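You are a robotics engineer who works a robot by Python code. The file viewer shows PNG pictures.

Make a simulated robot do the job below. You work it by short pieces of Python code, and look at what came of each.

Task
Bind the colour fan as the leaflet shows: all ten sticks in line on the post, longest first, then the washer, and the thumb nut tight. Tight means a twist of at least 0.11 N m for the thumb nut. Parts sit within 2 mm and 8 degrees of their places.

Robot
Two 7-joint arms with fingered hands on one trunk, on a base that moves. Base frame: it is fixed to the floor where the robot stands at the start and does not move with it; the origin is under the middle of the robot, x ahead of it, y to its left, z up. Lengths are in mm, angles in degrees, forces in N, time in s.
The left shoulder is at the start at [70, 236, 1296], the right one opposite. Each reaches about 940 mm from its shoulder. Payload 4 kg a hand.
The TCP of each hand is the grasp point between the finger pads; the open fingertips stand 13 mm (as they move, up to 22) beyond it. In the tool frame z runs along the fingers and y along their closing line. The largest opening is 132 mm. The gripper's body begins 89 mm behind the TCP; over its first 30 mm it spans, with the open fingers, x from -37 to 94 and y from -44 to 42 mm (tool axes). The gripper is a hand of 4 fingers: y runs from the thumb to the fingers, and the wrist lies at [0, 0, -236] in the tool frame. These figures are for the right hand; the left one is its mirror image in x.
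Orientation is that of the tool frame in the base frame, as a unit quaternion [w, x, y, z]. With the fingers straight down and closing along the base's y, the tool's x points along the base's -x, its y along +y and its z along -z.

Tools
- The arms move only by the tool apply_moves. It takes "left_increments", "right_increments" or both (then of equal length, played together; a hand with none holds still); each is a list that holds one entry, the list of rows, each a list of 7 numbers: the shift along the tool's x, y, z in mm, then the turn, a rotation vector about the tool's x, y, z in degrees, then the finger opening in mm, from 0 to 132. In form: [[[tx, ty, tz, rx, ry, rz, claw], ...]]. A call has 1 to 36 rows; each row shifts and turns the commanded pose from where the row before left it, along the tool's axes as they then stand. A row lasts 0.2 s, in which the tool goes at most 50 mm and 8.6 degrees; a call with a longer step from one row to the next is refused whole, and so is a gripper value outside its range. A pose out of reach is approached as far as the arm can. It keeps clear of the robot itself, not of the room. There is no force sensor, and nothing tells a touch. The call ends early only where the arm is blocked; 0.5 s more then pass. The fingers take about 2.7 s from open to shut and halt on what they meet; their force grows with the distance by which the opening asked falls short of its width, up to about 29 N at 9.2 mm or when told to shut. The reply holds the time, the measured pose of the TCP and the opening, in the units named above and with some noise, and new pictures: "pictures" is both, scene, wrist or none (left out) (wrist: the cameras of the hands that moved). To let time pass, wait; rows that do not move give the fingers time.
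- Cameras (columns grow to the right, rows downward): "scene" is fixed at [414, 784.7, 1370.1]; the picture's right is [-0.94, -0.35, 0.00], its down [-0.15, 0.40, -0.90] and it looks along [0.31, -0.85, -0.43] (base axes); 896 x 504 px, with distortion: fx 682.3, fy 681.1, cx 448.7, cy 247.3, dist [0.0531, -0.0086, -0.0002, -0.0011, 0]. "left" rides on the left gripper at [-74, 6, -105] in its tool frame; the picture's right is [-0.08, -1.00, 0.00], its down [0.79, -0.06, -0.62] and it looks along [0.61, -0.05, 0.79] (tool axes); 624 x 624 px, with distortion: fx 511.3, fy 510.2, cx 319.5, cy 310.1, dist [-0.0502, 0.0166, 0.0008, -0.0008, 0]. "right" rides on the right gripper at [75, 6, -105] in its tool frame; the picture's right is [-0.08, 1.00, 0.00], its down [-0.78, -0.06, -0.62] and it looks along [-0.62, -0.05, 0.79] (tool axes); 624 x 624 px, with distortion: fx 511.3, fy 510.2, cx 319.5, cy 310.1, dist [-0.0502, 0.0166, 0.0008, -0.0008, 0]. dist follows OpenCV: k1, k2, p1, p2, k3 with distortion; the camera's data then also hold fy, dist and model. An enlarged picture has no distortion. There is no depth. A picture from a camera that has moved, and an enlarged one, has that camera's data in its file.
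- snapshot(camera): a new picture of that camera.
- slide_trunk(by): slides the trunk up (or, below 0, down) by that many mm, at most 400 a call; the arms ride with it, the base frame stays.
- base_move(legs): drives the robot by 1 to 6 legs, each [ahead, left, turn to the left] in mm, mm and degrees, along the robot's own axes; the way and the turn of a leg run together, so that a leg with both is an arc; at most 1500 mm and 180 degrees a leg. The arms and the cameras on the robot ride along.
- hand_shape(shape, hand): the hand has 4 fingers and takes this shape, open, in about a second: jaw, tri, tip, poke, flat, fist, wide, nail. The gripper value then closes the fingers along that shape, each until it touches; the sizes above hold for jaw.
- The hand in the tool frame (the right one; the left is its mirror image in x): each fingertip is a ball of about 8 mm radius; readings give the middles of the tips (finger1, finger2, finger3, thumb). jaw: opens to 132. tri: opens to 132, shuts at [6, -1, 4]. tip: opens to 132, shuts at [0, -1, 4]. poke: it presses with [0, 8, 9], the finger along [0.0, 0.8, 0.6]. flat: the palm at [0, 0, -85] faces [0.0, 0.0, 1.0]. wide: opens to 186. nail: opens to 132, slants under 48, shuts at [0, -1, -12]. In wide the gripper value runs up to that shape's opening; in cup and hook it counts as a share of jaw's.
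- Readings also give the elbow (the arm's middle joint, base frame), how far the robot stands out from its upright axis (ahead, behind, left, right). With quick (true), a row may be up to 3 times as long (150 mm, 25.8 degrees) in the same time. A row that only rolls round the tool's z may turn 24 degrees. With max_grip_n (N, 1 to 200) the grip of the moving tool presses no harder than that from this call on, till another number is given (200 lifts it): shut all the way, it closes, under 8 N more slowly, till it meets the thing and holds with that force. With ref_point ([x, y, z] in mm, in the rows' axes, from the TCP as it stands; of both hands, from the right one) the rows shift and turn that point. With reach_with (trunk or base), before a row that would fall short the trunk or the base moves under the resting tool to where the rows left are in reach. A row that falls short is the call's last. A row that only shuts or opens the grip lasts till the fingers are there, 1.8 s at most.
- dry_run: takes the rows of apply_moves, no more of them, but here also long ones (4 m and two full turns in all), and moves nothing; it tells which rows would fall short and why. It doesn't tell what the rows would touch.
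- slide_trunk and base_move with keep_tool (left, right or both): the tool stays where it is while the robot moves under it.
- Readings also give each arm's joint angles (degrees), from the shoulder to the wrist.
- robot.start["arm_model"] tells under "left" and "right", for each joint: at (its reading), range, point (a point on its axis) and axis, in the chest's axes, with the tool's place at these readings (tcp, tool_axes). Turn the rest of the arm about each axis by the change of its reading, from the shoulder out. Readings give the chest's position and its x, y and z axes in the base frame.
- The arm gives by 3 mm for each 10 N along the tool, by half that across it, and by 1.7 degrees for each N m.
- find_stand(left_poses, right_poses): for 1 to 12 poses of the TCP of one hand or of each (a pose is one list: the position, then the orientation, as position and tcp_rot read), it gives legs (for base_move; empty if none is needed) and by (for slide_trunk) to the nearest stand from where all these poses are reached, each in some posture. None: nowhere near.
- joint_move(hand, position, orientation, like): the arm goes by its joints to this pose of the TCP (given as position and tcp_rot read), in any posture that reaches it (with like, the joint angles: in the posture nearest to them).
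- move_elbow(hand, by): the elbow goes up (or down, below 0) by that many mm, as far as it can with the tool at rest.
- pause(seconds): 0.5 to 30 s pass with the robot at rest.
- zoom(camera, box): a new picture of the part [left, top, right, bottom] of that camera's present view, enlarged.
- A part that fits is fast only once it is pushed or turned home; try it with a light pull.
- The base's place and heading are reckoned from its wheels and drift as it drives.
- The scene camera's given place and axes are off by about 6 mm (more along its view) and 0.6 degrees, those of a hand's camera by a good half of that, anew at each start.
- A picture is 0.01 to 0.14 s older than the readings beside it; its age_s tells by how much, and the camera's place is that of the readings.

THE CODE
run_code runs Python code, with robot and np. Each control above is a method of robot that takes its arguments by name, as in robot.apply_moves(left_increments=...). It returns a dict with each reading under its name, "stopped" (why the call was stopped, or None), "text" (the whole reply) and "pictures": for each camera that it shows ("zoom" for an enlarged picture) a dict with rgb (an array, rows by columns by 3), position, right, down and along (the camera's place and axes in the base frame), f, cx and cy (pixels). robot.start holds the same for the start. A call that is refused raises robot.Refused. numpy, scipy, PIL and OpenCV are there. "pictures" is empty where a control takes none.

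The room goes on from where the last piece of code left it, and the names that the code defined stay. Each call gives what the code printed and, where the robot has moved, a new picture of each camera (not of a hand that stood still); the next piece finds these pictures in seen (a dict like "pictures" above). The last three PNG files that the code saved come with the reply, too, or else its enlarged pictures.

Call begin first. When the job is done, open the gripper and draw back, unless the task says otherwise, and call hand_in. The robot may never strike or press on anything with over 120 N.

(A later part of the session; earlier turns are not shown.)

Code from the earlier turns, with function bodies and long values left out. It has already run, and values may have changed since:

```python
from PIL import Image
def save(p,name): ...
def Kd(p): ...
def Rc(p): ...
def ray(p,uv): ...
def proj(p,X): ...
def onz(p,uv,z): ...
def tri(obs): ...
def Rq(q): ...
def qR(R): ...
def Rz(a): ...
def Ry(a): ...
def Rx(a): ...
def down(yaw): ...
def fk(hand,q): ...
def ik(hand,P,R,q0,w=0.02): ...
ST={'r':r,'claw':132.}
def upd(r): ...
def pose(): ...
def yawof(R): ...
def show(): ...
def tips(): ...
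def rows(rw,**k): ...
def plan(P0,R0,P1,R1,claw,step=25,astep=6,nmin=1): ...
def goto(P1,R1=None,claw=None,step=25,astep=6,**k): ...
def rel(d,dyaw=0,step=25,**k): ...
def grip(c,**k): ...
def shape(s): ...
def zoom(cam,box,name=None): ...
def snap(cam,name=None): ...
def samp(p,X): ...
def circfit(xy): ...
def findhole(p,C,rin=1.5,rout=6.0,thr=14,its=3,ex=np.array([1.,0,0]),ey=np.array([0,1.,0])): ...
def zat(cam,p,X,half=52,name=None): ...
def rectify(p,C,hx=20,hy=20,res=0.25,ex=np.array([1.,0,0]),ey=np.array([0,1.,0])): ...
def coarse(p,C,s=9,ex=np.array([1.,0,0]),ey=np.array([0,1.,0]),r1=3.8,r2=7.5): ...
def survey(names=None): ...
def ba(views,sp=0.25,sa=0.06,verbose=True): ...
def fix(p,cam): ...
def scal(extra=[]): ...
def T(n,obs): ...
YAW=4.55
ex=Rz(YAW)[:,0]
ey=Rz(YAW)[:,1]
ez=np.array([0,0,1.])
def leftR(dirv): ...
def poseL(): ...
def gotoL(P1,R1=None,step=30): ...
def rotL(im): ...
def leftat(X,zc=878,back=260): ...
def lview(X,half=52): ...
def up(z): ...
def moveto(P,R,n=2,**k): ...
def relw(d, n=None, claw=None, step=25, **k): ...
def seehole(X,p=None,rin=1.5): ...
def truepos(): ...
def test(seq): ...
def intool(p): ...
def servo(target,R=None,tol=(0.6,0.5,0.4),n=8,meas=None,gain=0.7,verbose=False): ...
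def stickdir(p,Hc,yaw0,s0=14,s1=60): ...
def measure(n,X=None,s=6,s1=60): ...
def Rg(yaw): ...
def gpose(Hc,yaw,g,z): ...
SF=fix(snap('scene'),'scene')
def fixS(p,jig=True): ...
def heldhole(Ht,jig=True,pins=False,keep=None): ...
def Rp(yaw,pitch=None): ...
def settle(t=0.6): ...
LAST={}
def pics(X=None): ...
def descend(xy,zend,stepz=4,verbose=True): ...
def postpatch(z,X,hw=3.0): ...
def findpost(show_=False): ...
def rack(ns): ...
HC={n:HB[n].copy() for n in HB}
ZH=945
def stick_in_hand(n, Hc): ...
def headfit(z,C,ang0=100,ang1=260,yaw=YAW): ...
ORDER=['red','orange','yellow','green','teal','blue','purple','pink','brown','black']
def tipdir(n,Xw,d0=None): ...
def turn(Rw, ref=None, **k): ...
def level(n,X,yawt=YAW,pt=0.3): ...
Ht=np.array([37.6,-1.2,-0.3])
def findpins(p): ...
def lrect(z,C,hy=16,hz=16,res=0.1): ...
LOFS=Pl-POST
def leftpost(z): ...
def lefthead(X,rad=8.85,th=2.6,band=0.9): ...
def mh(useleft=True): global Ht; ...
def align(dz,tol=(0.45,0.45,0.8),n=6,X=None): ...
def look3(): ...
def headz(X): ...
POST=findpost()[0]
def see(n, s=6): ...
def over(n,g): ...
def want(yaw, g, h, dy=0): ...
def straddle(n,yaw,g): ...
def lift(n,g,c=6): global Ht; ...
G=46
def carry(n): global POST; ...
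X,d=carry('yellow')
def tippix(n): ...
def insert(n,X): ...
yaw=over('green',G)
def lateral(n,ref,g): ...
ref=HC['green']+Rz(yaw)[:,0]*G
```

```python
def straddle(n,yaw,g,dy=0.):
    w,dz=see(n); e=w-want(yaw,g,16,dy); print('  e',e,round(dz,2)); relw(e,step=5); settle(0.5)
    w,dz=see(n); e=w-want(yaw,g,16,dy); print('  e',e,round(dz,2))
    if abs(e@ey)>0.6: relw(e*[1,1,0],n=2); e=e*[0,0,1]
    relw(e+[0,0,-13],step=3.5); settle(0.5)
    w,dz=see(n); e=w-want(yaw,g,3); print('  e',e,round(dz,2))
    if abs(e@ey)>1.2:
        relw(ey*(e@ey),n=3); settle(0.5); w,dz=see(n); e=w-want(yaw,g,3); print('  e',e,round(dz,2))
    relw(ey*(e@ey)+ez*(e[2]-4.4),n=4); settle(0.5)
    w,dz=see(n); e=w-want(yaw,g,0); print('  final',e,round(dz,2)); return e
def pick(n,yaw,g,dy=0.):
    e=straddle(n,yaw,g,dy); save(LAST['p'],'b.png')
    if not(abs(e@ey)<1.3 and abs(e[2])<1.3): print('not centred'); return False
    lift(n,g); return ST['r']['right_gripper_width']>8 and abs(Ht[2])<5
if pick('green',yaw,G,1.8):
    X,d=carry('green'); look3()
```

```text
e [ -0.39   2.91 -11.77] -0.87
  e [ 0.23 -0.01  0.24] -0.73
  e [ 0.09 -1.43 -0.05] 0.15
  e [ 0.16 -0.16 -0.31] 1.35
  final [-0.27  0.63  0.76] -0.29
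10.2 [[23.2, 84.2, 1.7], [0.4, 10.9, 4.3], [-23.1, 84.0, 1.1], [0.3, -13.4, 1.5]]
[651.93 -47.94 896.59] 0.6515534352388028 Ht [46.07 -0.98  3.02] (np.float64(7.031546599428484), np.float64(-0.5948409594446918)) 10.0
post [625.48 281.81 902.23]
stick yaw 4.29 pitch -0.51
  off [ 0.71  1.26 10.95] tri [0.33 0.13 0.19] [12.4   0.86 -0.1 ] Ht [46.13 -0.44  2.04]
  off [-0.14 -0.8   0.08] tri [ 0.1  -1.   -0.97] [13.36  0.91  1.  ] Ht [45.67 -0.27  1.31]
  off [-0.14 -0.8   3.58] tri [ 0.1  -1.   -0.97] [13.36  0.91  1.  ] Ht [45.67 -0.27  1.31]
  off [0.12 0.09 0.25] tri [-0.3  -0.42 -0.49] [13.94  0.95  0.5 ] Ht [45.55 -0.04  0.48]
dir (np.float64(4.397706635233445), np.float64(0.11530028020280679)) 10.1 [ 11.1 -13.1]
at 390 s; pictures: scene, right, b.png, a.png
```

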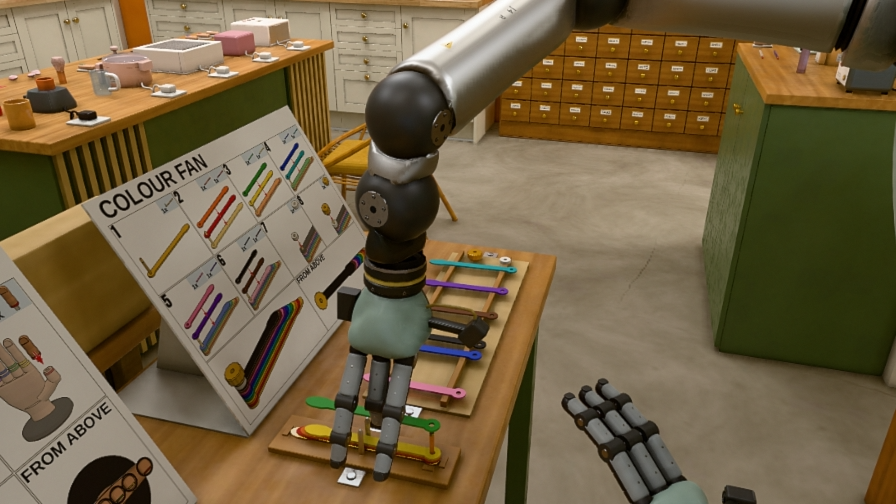

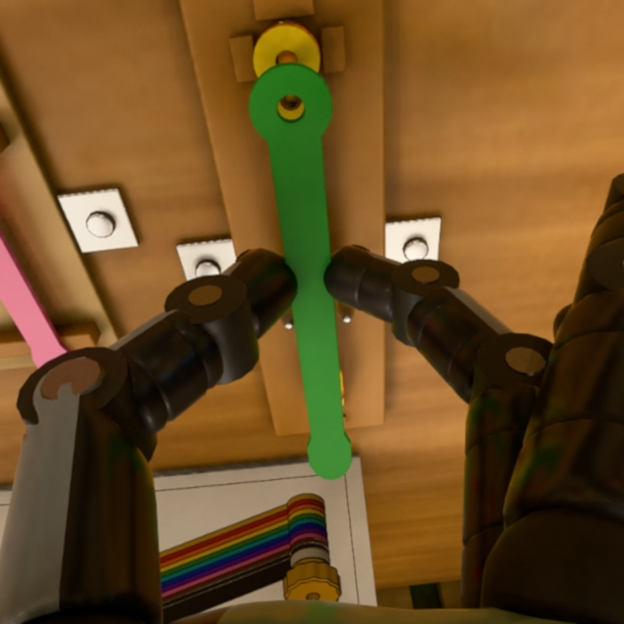

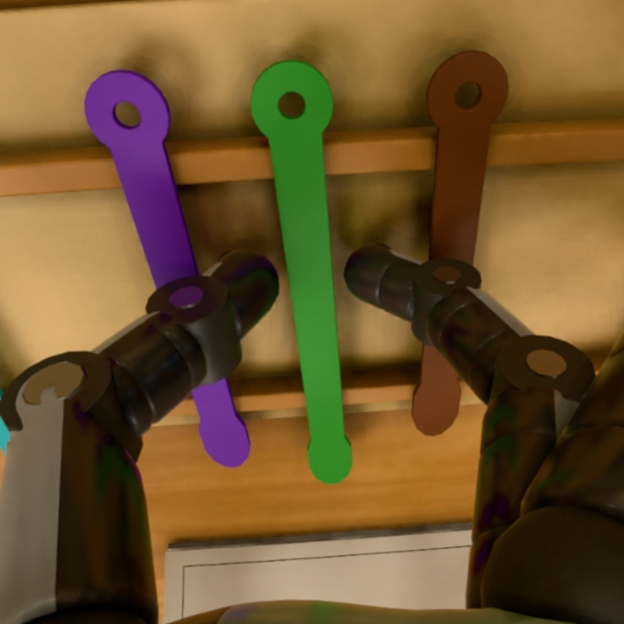

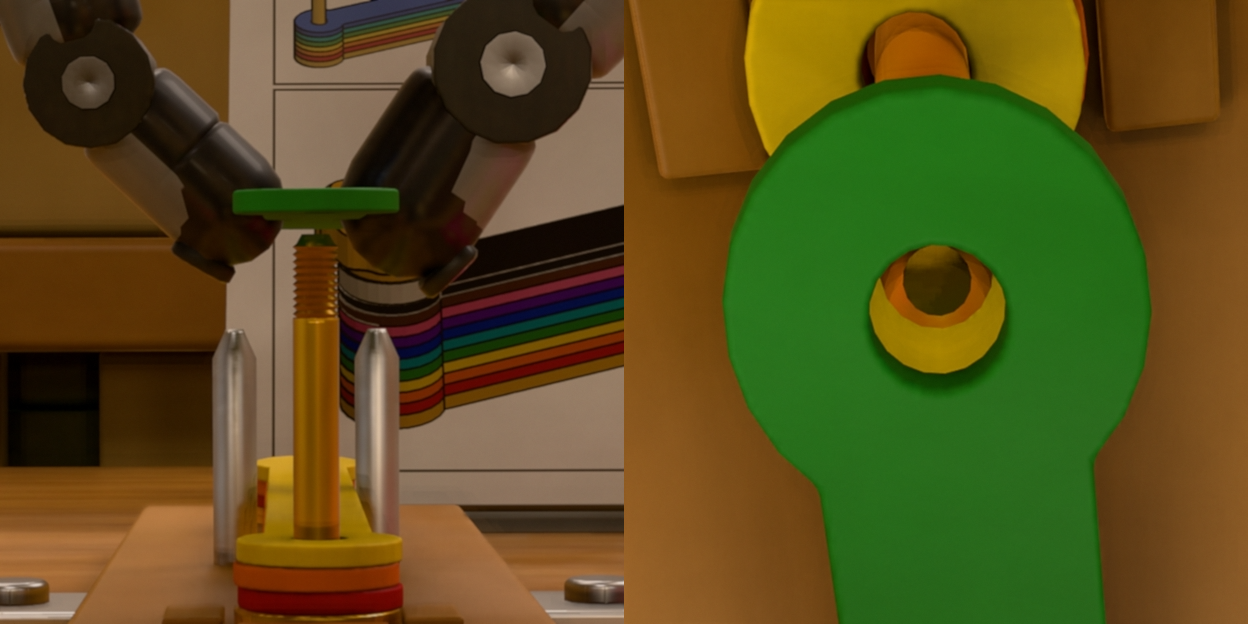

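```python
if insert('green',X):
    rack(['teal','purple']); G=42; yaw=over('teal',G)
```

```text
tip moved px [-0.06 -0.06] 10.1
  tip moved px [ 1.09 -4.8 ] 10.1
  tip moved px [-0.2  -7.66] 9.7
teal 31.0 [ 0.82 -6.46  0.  ]
purple 26.6 [ 0.59 -5.75  0.  ]
teal [ 659.48 -153.95  867.25] 2.94 [ 7.5  0.  11.6 36. ]
at 409 s; pictures: scene, right, a.png, b.png
```

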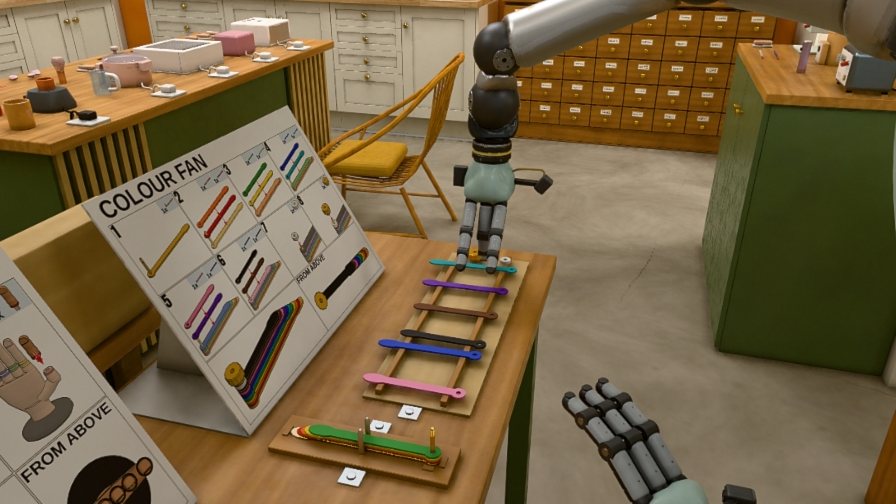

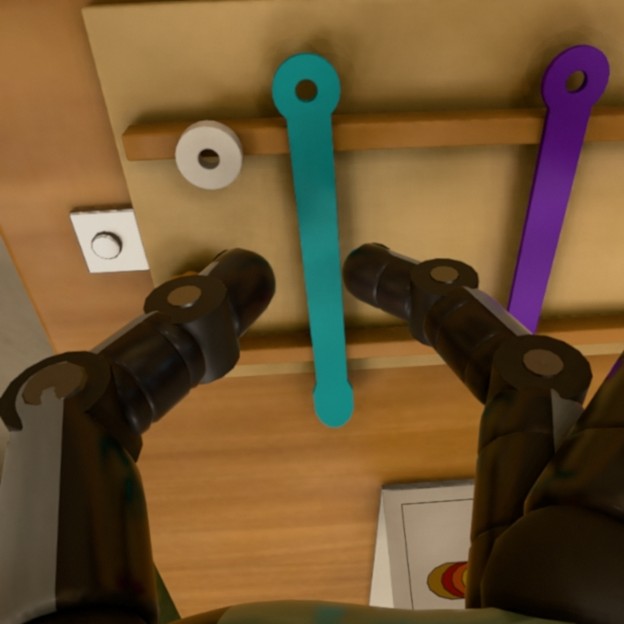

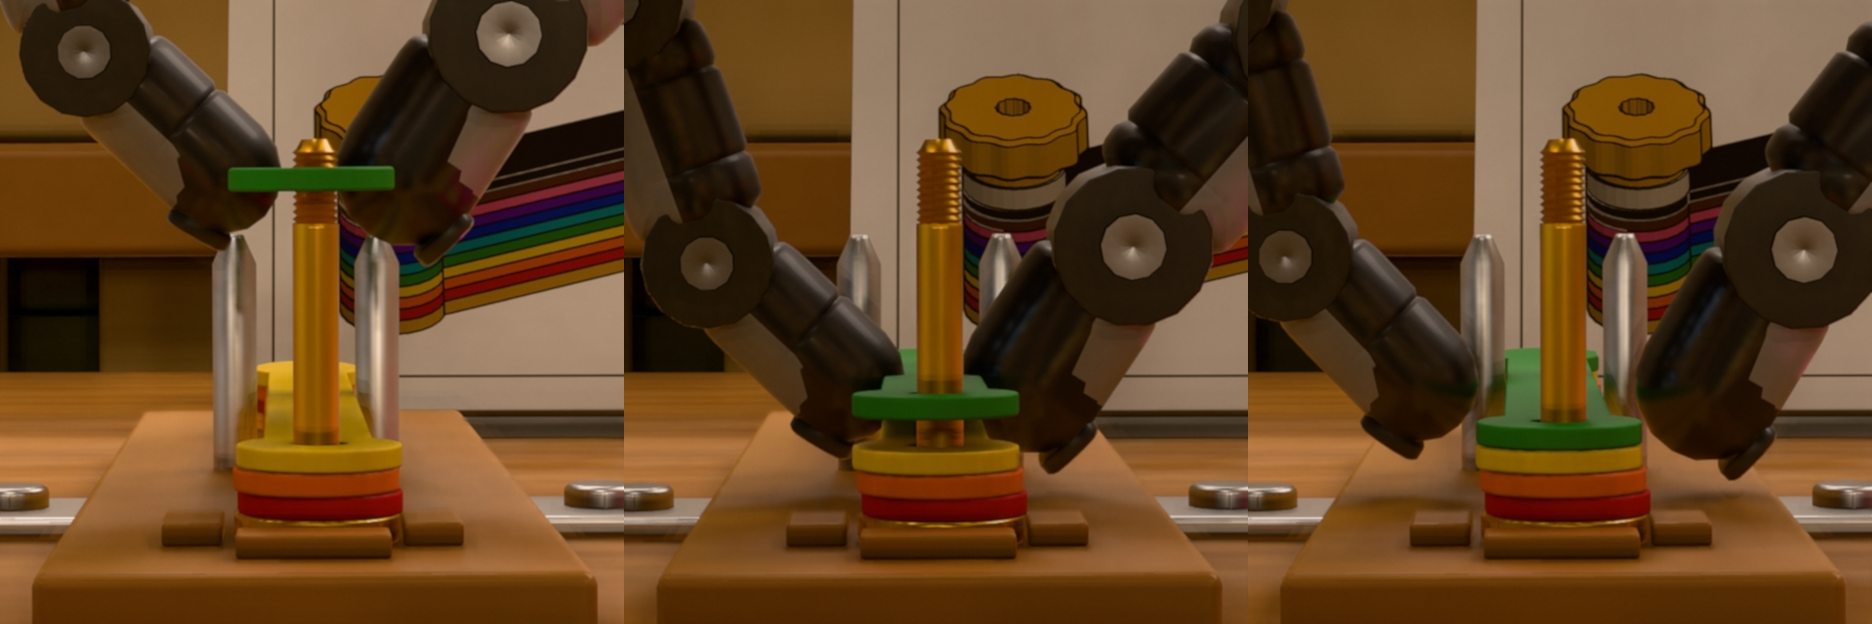

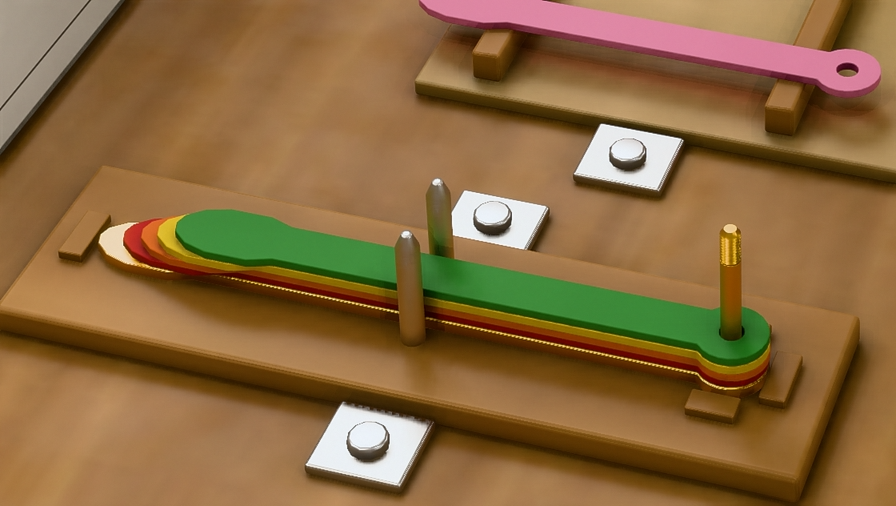

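```python
if pick('teal',yaw,G):
    X,d=carry('teal'); look3()
```

```text
e [-0.57  3.77 -9.19] 0.27
  e [-0.09  0.36 -0.08] 0.59
  e [-0.53 -0.16  0.47] -0.06
  final [-1.33  0.55 -0.36] 1.11
11.0 [[23.3, 83.9, 0.6], [0.3, 11.5, 3.9], [-22.6, 81.1, 1.9], [0.1, -12.6, 2.4]]
[ 660.77 -154.84  898.19] 1.119949873303432 Ht [43.14 -0.25  0.4 ] (np.float64(7.952697206518245), np.float64(-1.1661348938386853)) 10.4
post [624.78 281.93 902.23]
stick yaw 4.30 pitch -0.34
  off [0.39 0.25 8.34] tri [-0.03  0.2   0.19] [21.98  0.89 -0.2 ] Ht [42.73 -0.47  0.32]
  off [-0.37  0.1  -0.43] tri [ 0.37 -0.87 -0.79] [21.84  0.93  1.  ] Ht [42.51 -0.65  0.97]
  off [-0.37  0.1   3.07] tri [ 0.37 -0.87 -0.79] [21.84  0.93  1.  ] Ht [42.51 -0.65  0.97]
  off [ 0.09 -0.23 -0.22] tri [ 0.1  -0.29 -0.27] [21.34  0.91  0.5 ] Ht [42.54 -0.77  1.43]
dir (np.float64(4.038763123656245), np.float64(-0.3672505025758605)) 10.5 [ 11.5 -12.6]
at 430 s; pictures: scene, right, b.png, a.png
```

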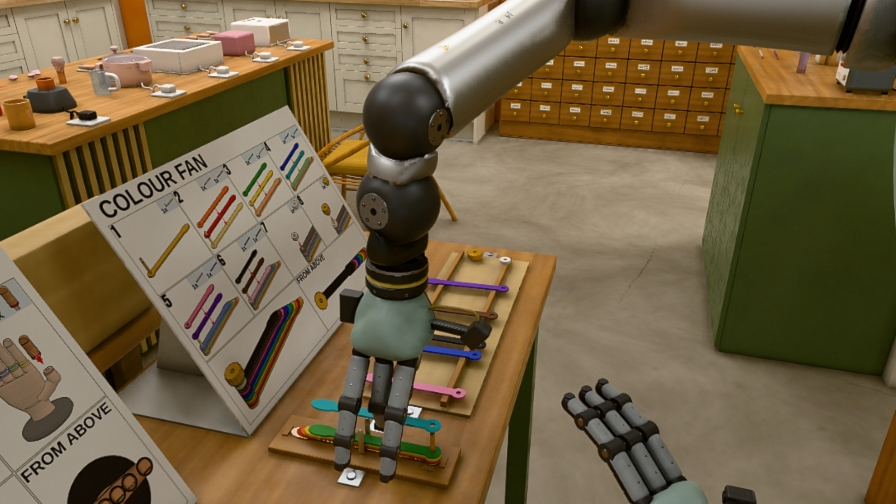

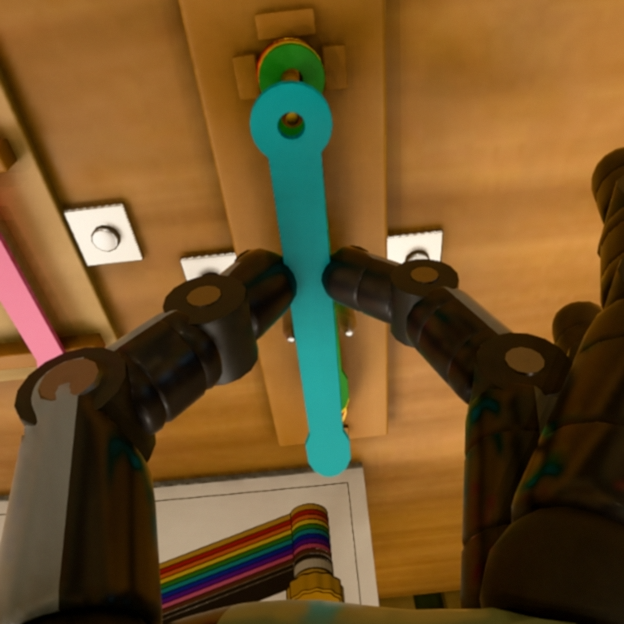

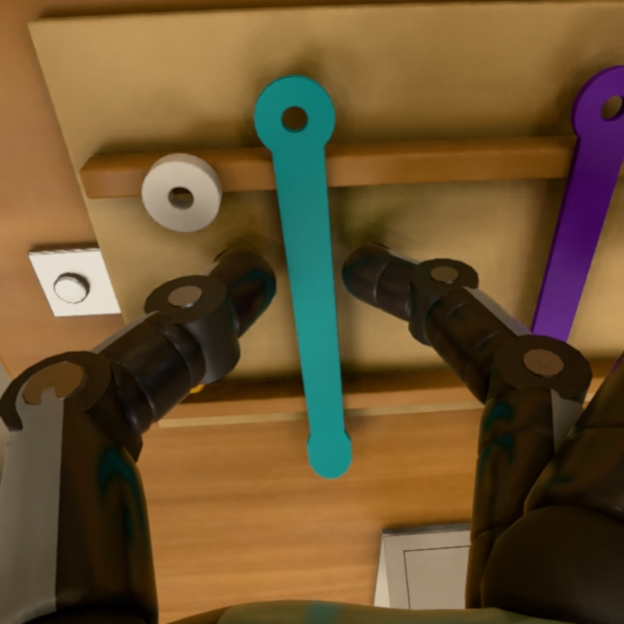

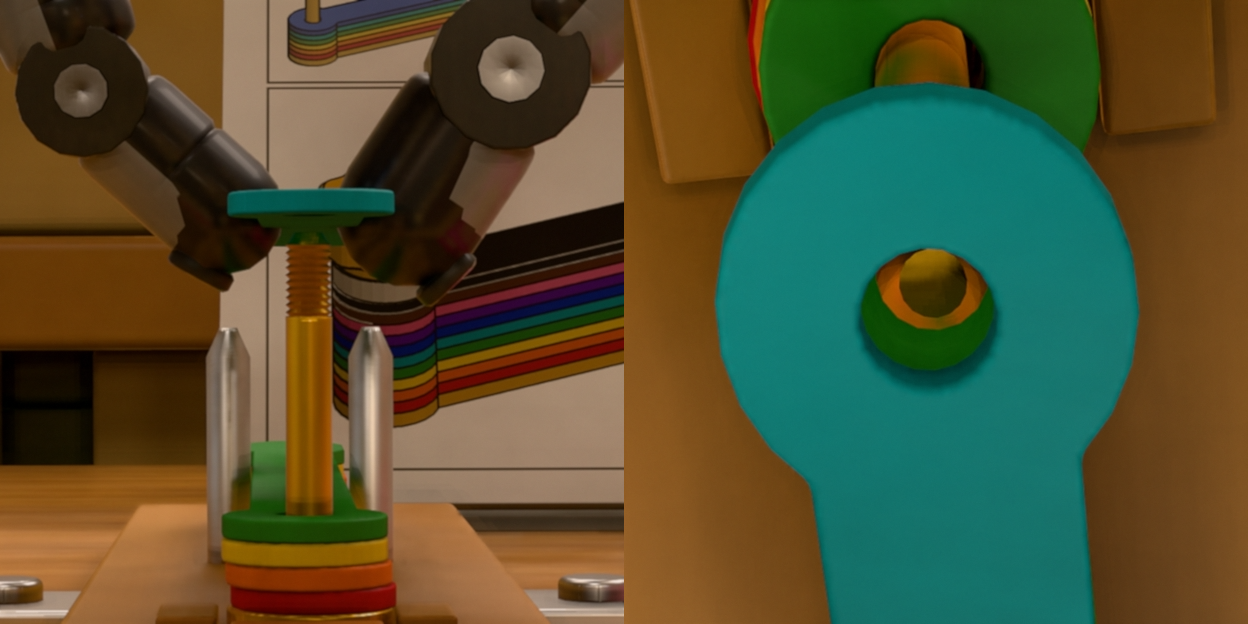

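```python
if insert('teal',X):
    rack(['blue','black','pink','purple','brown']); G=46; yaw=over('blue',G)
    ref=HC['blue']+Rz(yaw)[:,0]*G
    for n in ['black']: print(n,lateral(n,ref,G))
```

```text
tip moved px [-0.14  0.01] 10.5
  tip moved px [4.83 9.15] 10.9
  tip moved px [ 3.12 -3.69] 10.9
blue 29.6 [ 0.73 -8.98  0.  ]
black 5.2 [-0.04  0.48  0.  ]
pink 44.3 [0.02 0.16 0.  ]
purple 28.6 [  1.62 -13.57   0.  ]
brown 14.3 [ 0.46 -3.71  0.  ]
blue [640.13  94.   867.48] 2.95 [ 6.75 -0.07 11.5  33.  ]
black (np.float64(-28.521680763867327), np.float64(4.15317001082478))
at 446 s; pictures: scene, right, a.png, b.png
```

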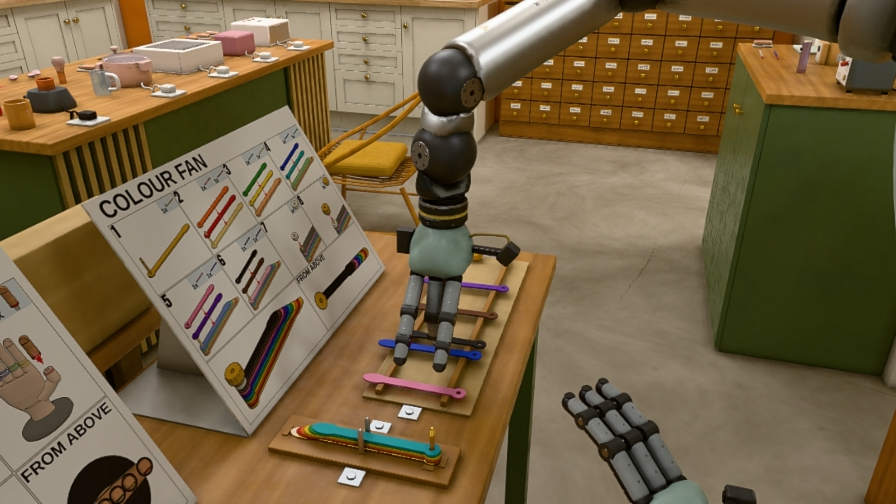

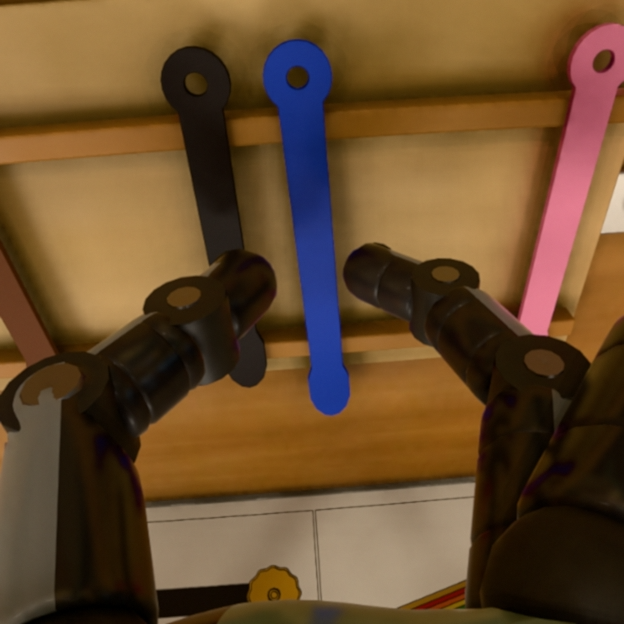

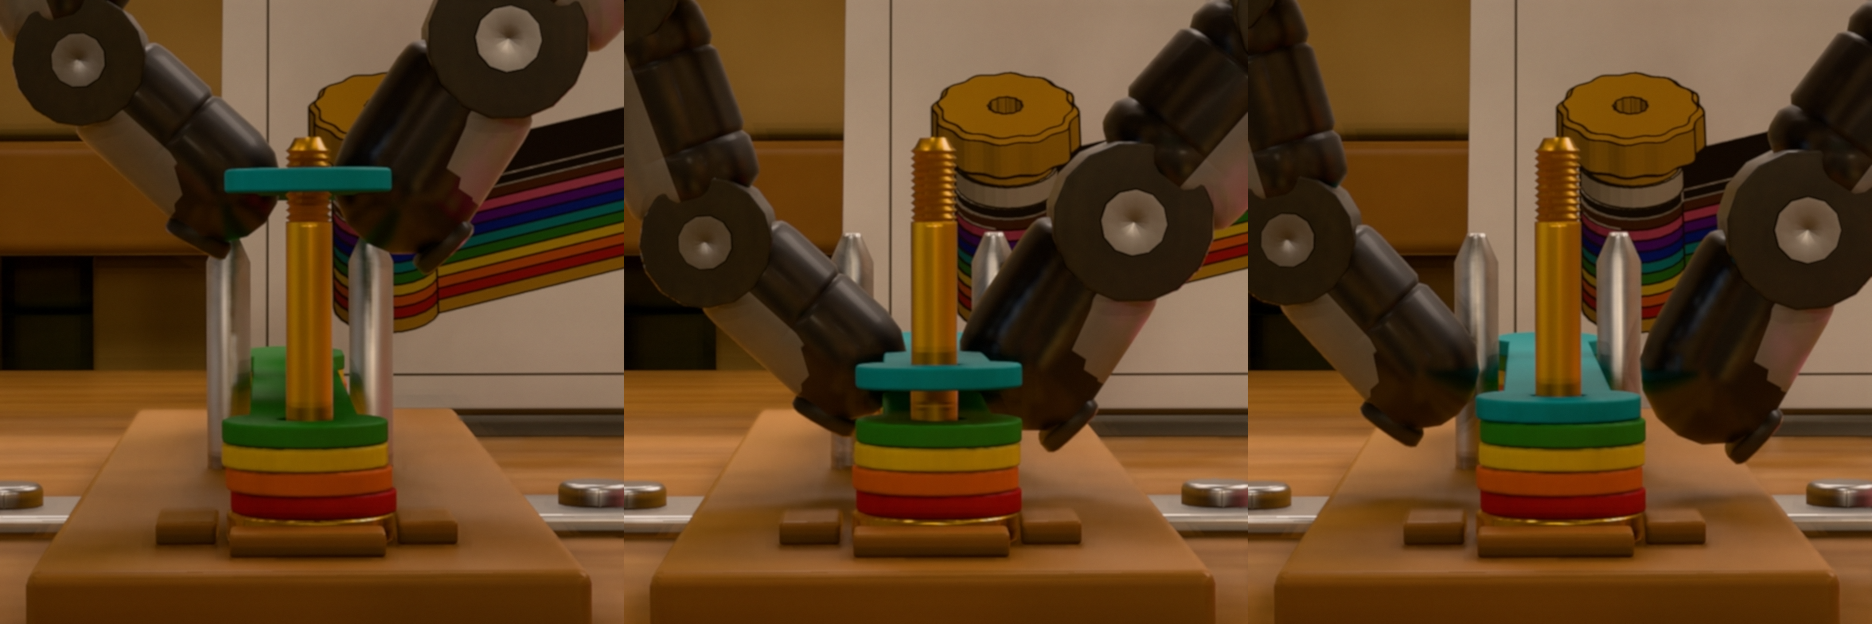

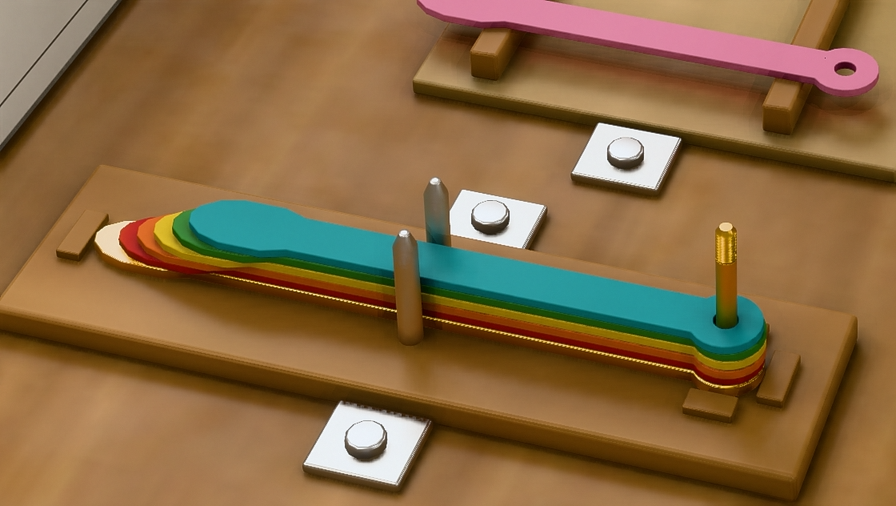

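```python
n='blue'
w,dz=see(n); e=w-want(yaw,G,15,3.5); relw(e,step=5); settle(0.5)
w,dz=see(n); e=w-want(yaw,G,15,3.5); print(e); relw(e+[0,0,-8.5],step=3); settle(0.5)
w,dz=see(n); print(w-want(yaw,G,6.5,3.5))
relw(-ey*9.5,step=1.5); settle(0.5); relw(ey*6+ez*14,step=5); settle(0.5)
f,d=measure('blue',HC['blue'],s=6,s1=40); HC['blue']=f[0]; yaw=d[0]; print(f[0],d)
HC['black']=HC['black']-ey*8
ref=HC['blue']+Rz(yaw)[:,0]*G; print(lateral('black',ref,G))
```

```text
[-1.15 -0.56 -0.49]
[0.69 0.12 0.55]
[640.03  92.91 867.48] (np.float64(6.95195735075672), np.float64(-0.09540513833972357), np.float64(11.550000000000164), 23)
(np.float64(-38.5989440773839), np.float64(8.020808246699394))
at 453 s; pictures: scene, right, 1220_zoom.png, 1222_zoom.png, 1223_zoom.png
```

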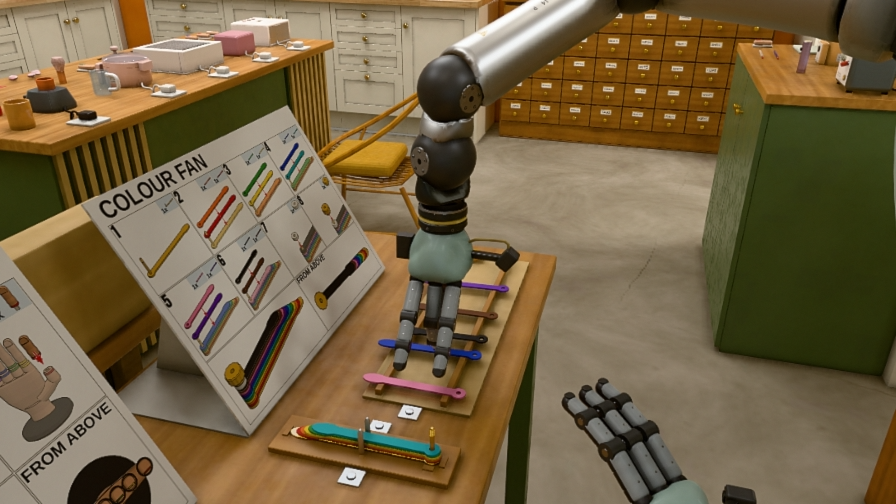

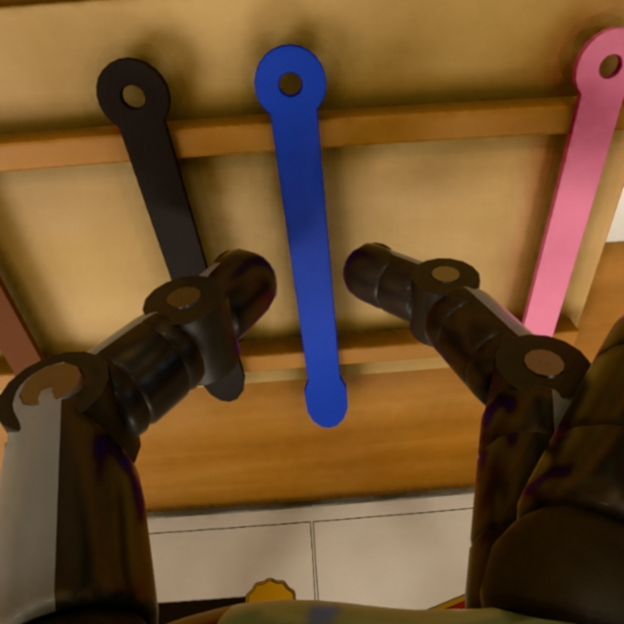

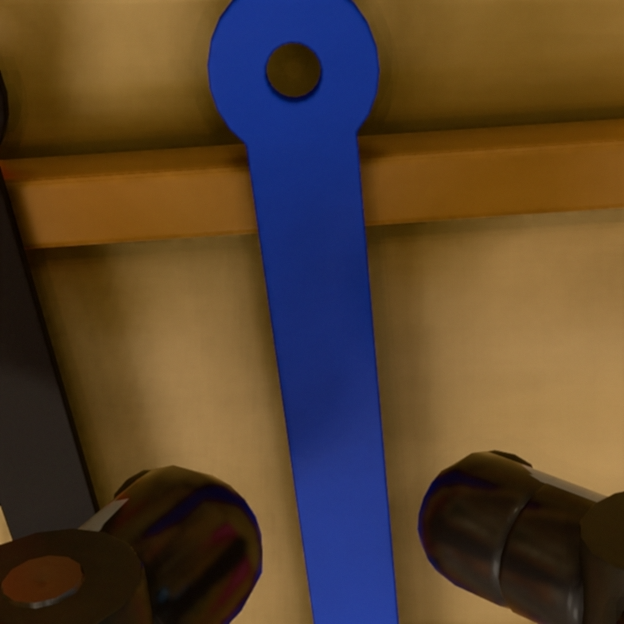

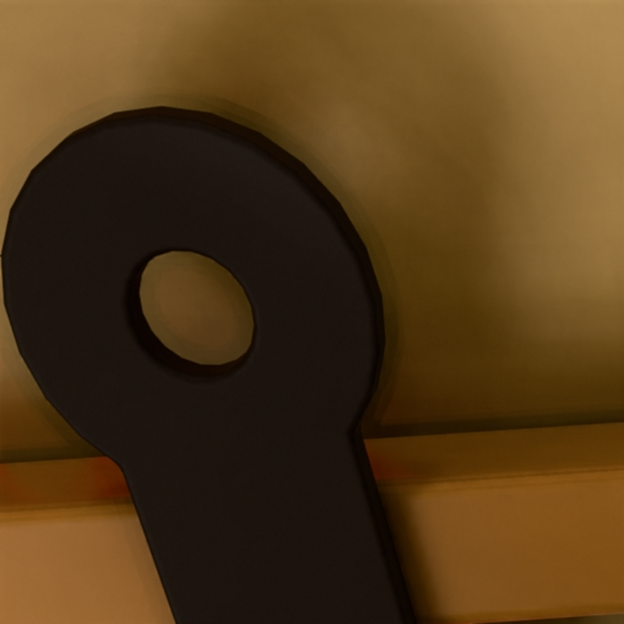

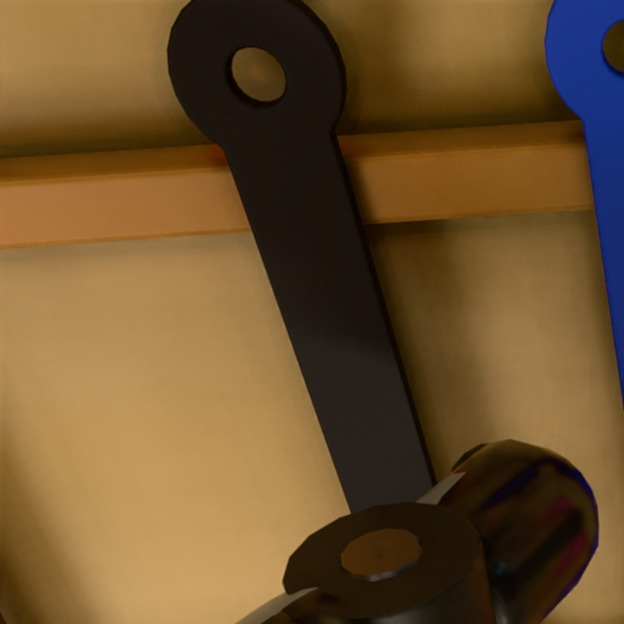

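```python
if pick('blue',yaw,G):
    X,d=carry('blue'); look3()
```

```text
e [ 0.37  0.65 -3.47] 0.06
  e [-0.58 -0.14 -0.51] -0.41
  e [ 0.14 -0.02 -0.46] -0.06
  final [ 0.07  0.39 -0.38] -0.37
10.6 [[22.8, 84.8, 0.4], [-0.5, 11.6, 3.4], [-22.7, 86.4, -0.4], [0.1, -13.2, 2.4]]
[640.18  94.54 897.77] 0.5109696949449922 Ht [45.3  -0.24  0.67] (np.float64(6.704205718959048), np.float64(-1.3924911990759883)) 10.6
post [625.25 281.85 902.23]
stick yaw 3.75 pitch -0.05
  off [-0.75 -0.3   9.15] tri [-0.16 -0.61 -0.63] [14.22  0.87  0.7 ] Ht [45.14 -0.17  0.75]
  off [ 0.86 -0.56  0.36] tri [-0.62  0.55  0.42] [16.98  0.91 -0.3 ] Ht [45.35 -0.37  1.35]
  off [ 0.86 -0.56  3.86] tri [-0.62  0.55  0.42] [16.98  0.91 -0.3 ] Ht [45.35 -0.37  1.35]
  off [-0.35  0.25  0.23] tri [ 0.31 -1.28 -1.21] [17.64  0.93  1.5 ] Ht [44.99 -0.24  3.34]
dir (np.float64(4.2680657916045845), np.float64(0.8168707226287008)) 10.6 [ 11.6 -13.2]
at 472 s; pictures: scene, right, b.png, a.png
```

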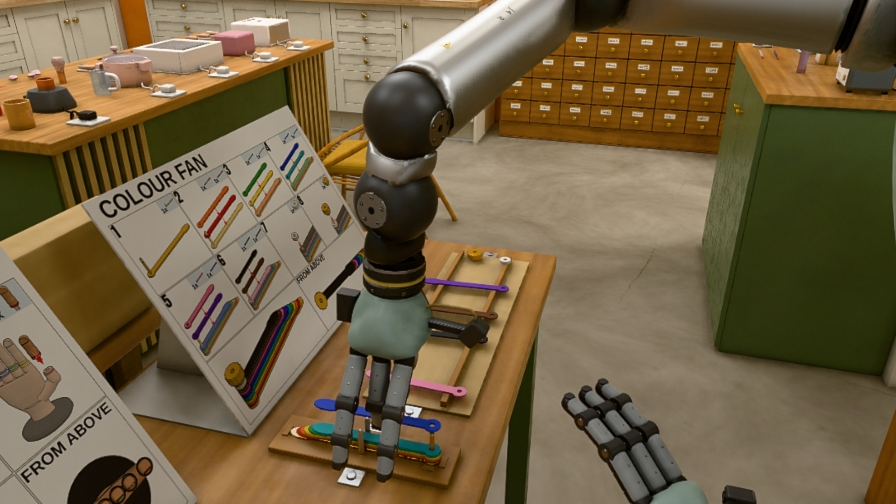

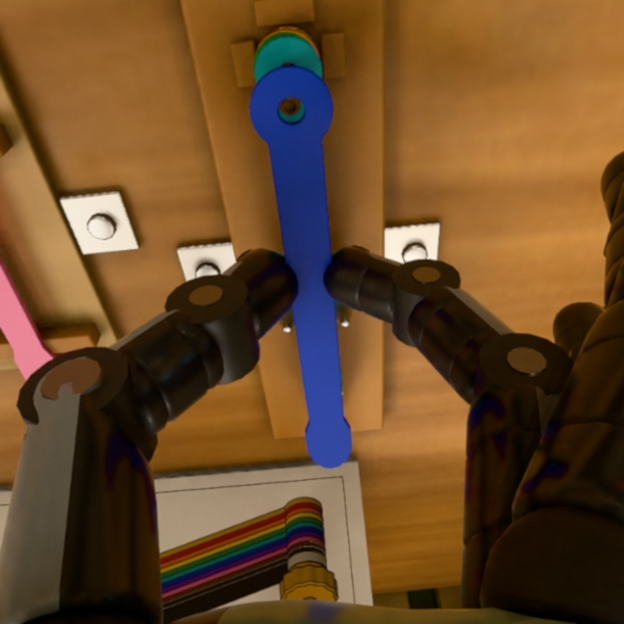

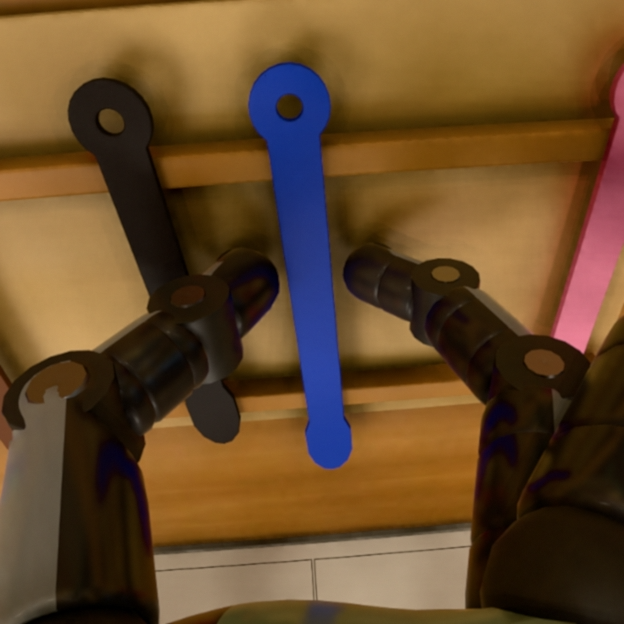

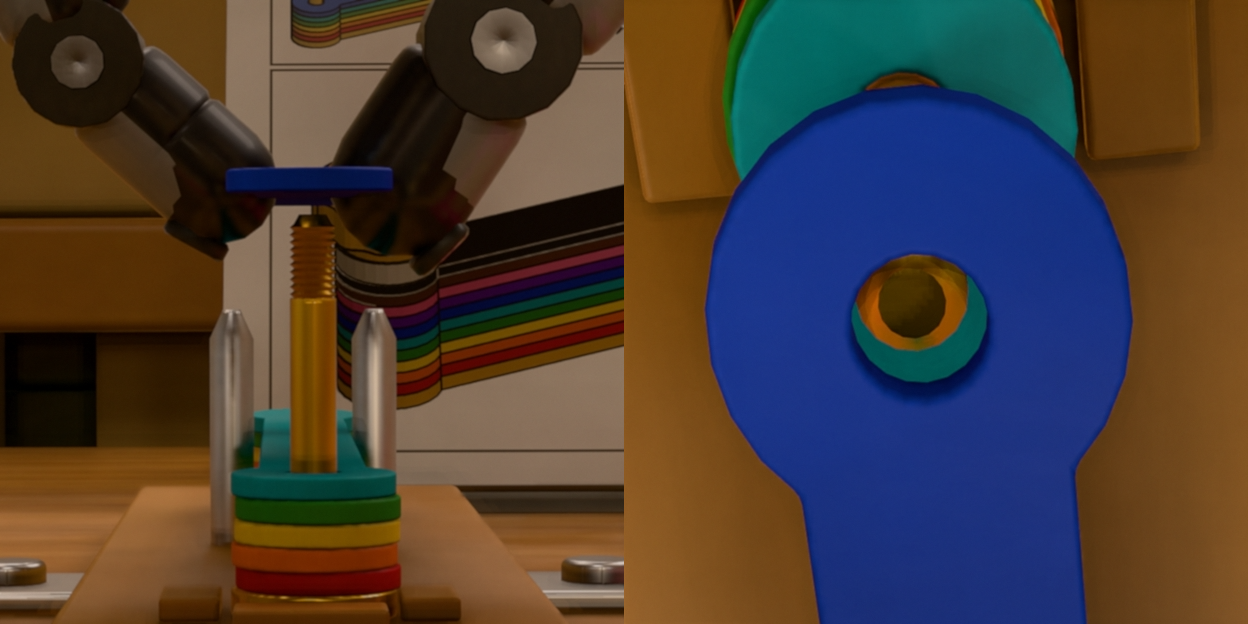

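```python
if insert('blue',X):
    rack(['black','pink','purple','brown']); yaw=over('purple',G)
```

```text
tip moved px [0.69 0.05] 10.6
  tip moved px [ 0.27 -0.24] 10.6
  tip moved px [-0.12 -0.98] 10.6
black 5.5 [  1.6  -12.69   0.  ]
pink 42.0 [ 0.09 -2.99  0.  ]
purple 27.2 [  1.62 -13.56   0.  ]
brown 13.8 [ 0.43 -3.64  0.  ]
purple [655.83 -90.33 867.31] 2.94 [ 8.38 -0.05 11.55 38.  ]
at 490 s; pictures: scene, right, a.png, b.png
```

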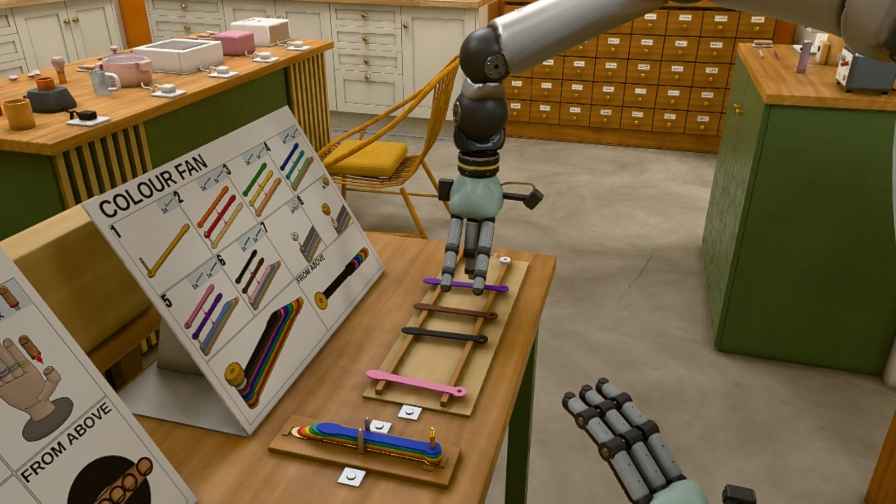

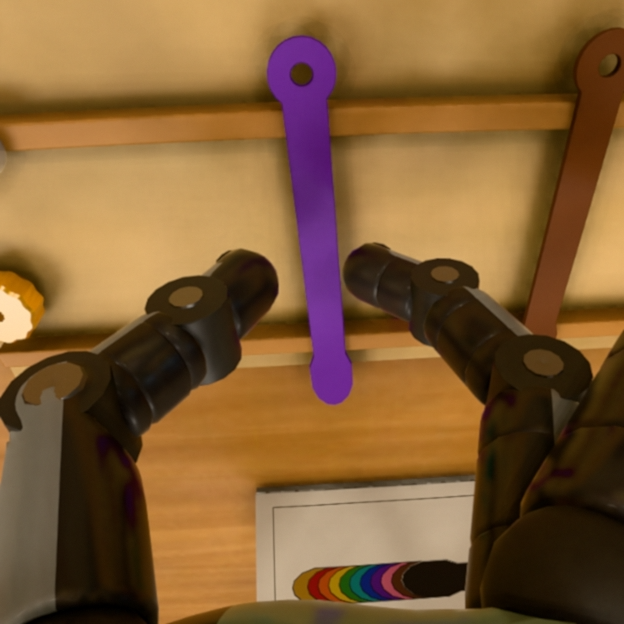

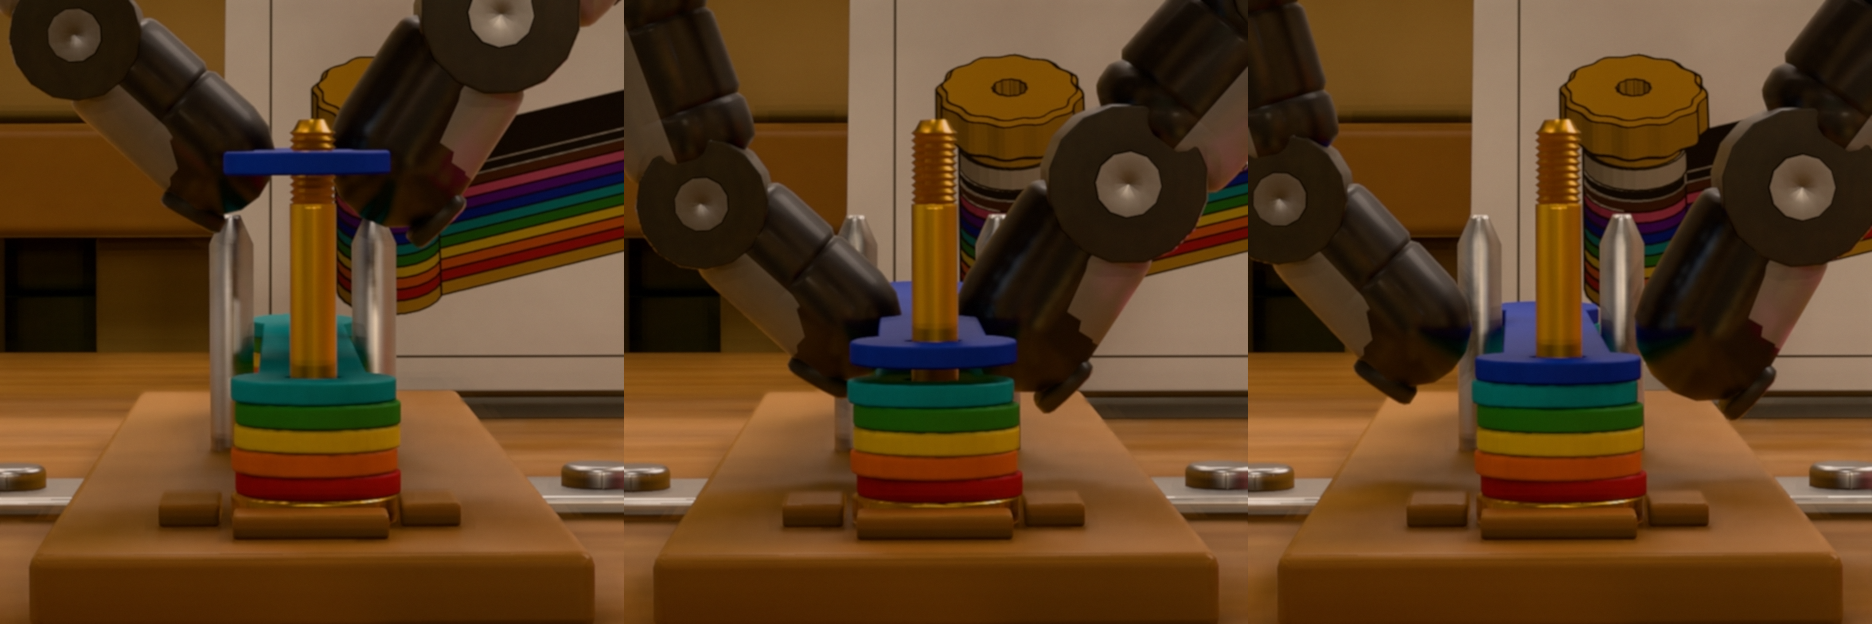

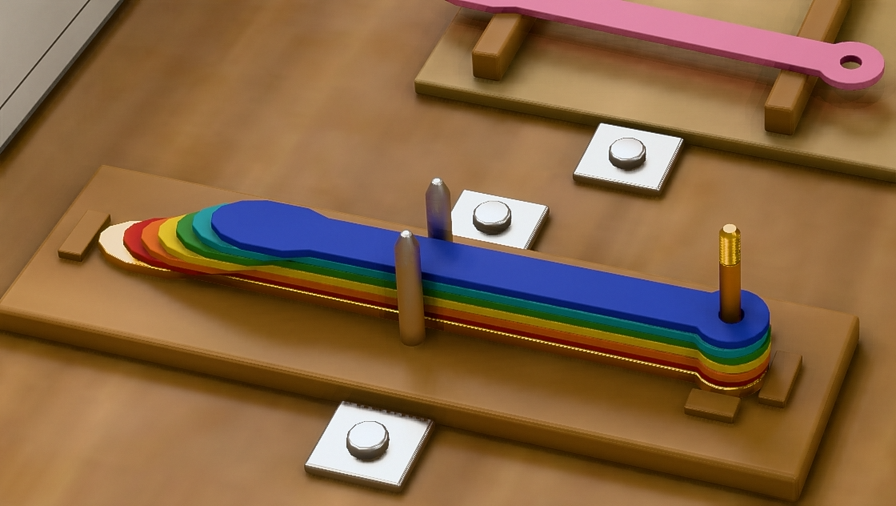

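```python
if pick('purple',yaw,G):
    X,d=carry('purple'); look3()
```

```text
e [ -1.11   3.65 -11.04] -0.22
  e [ 0.56 -0.61  0.59] 0.81
  e [-0.31 -0.37 -0.11] 0.52
  final [0.11 0.39 0.12] 0.7
9.5 [[23.1, 81.1, 1.8], [-0.1, 9.8, 4.3], [-23.5, 81.1, 1.9], [0.2, -12.4, 3.2]]
[656.24 -90.48 897.33] 0.9414339828238942 Ht [45.64 -0.75  2.84] (np.float64(8.351280899858768), np.float64(-0.30244815218133725)) 8.9
post [624.74 282.04 902.23]
stick yaw 4.16 pitch -0.32
  off [ 1.06 -1.51 10.11] tri [ 0.09 -1.1  -1.04] [16.53  0.82  1.  ] Ht [44.85 -1.08  3.2 ]
  off [-0.08 -0.95  0.08] tri [-0.1   0.09  0.07] [16.29  0.87 -0.  ] Ht [45.41 -0.72  1.82]
  off [-0.24  0.41  0.35] tri [ 0.02 -1.   -0.99] [15.34  0.86  1.  ] Ht [44.72 -1.03  3.42]
  off [-0.24  0.41  3.85] tri [ 0.02 -1.   -0.99] [15.34  0.86  1.  ] Ht [44.72 -1.03  3.42]
  off [ 0.46 -0.55  0.48] tri [-0.36  0.07 -0.01] [17.   0.9  0.1] Ht [45.49 -0.63  0.8 ]
  off [-0.28 -0.31 -0.2 ] tri [ 0.48 -1.57 -1.46] [16.59  0.91  1.6 ] Ht [44.51 -1.29  4.15]
dir (np.float64(3.944389991080159), np.float64(0.728278727471822)) 9.0 [  9.8 -12.4]
at 513 s; pictures: scene, right, b.png, a.png
```

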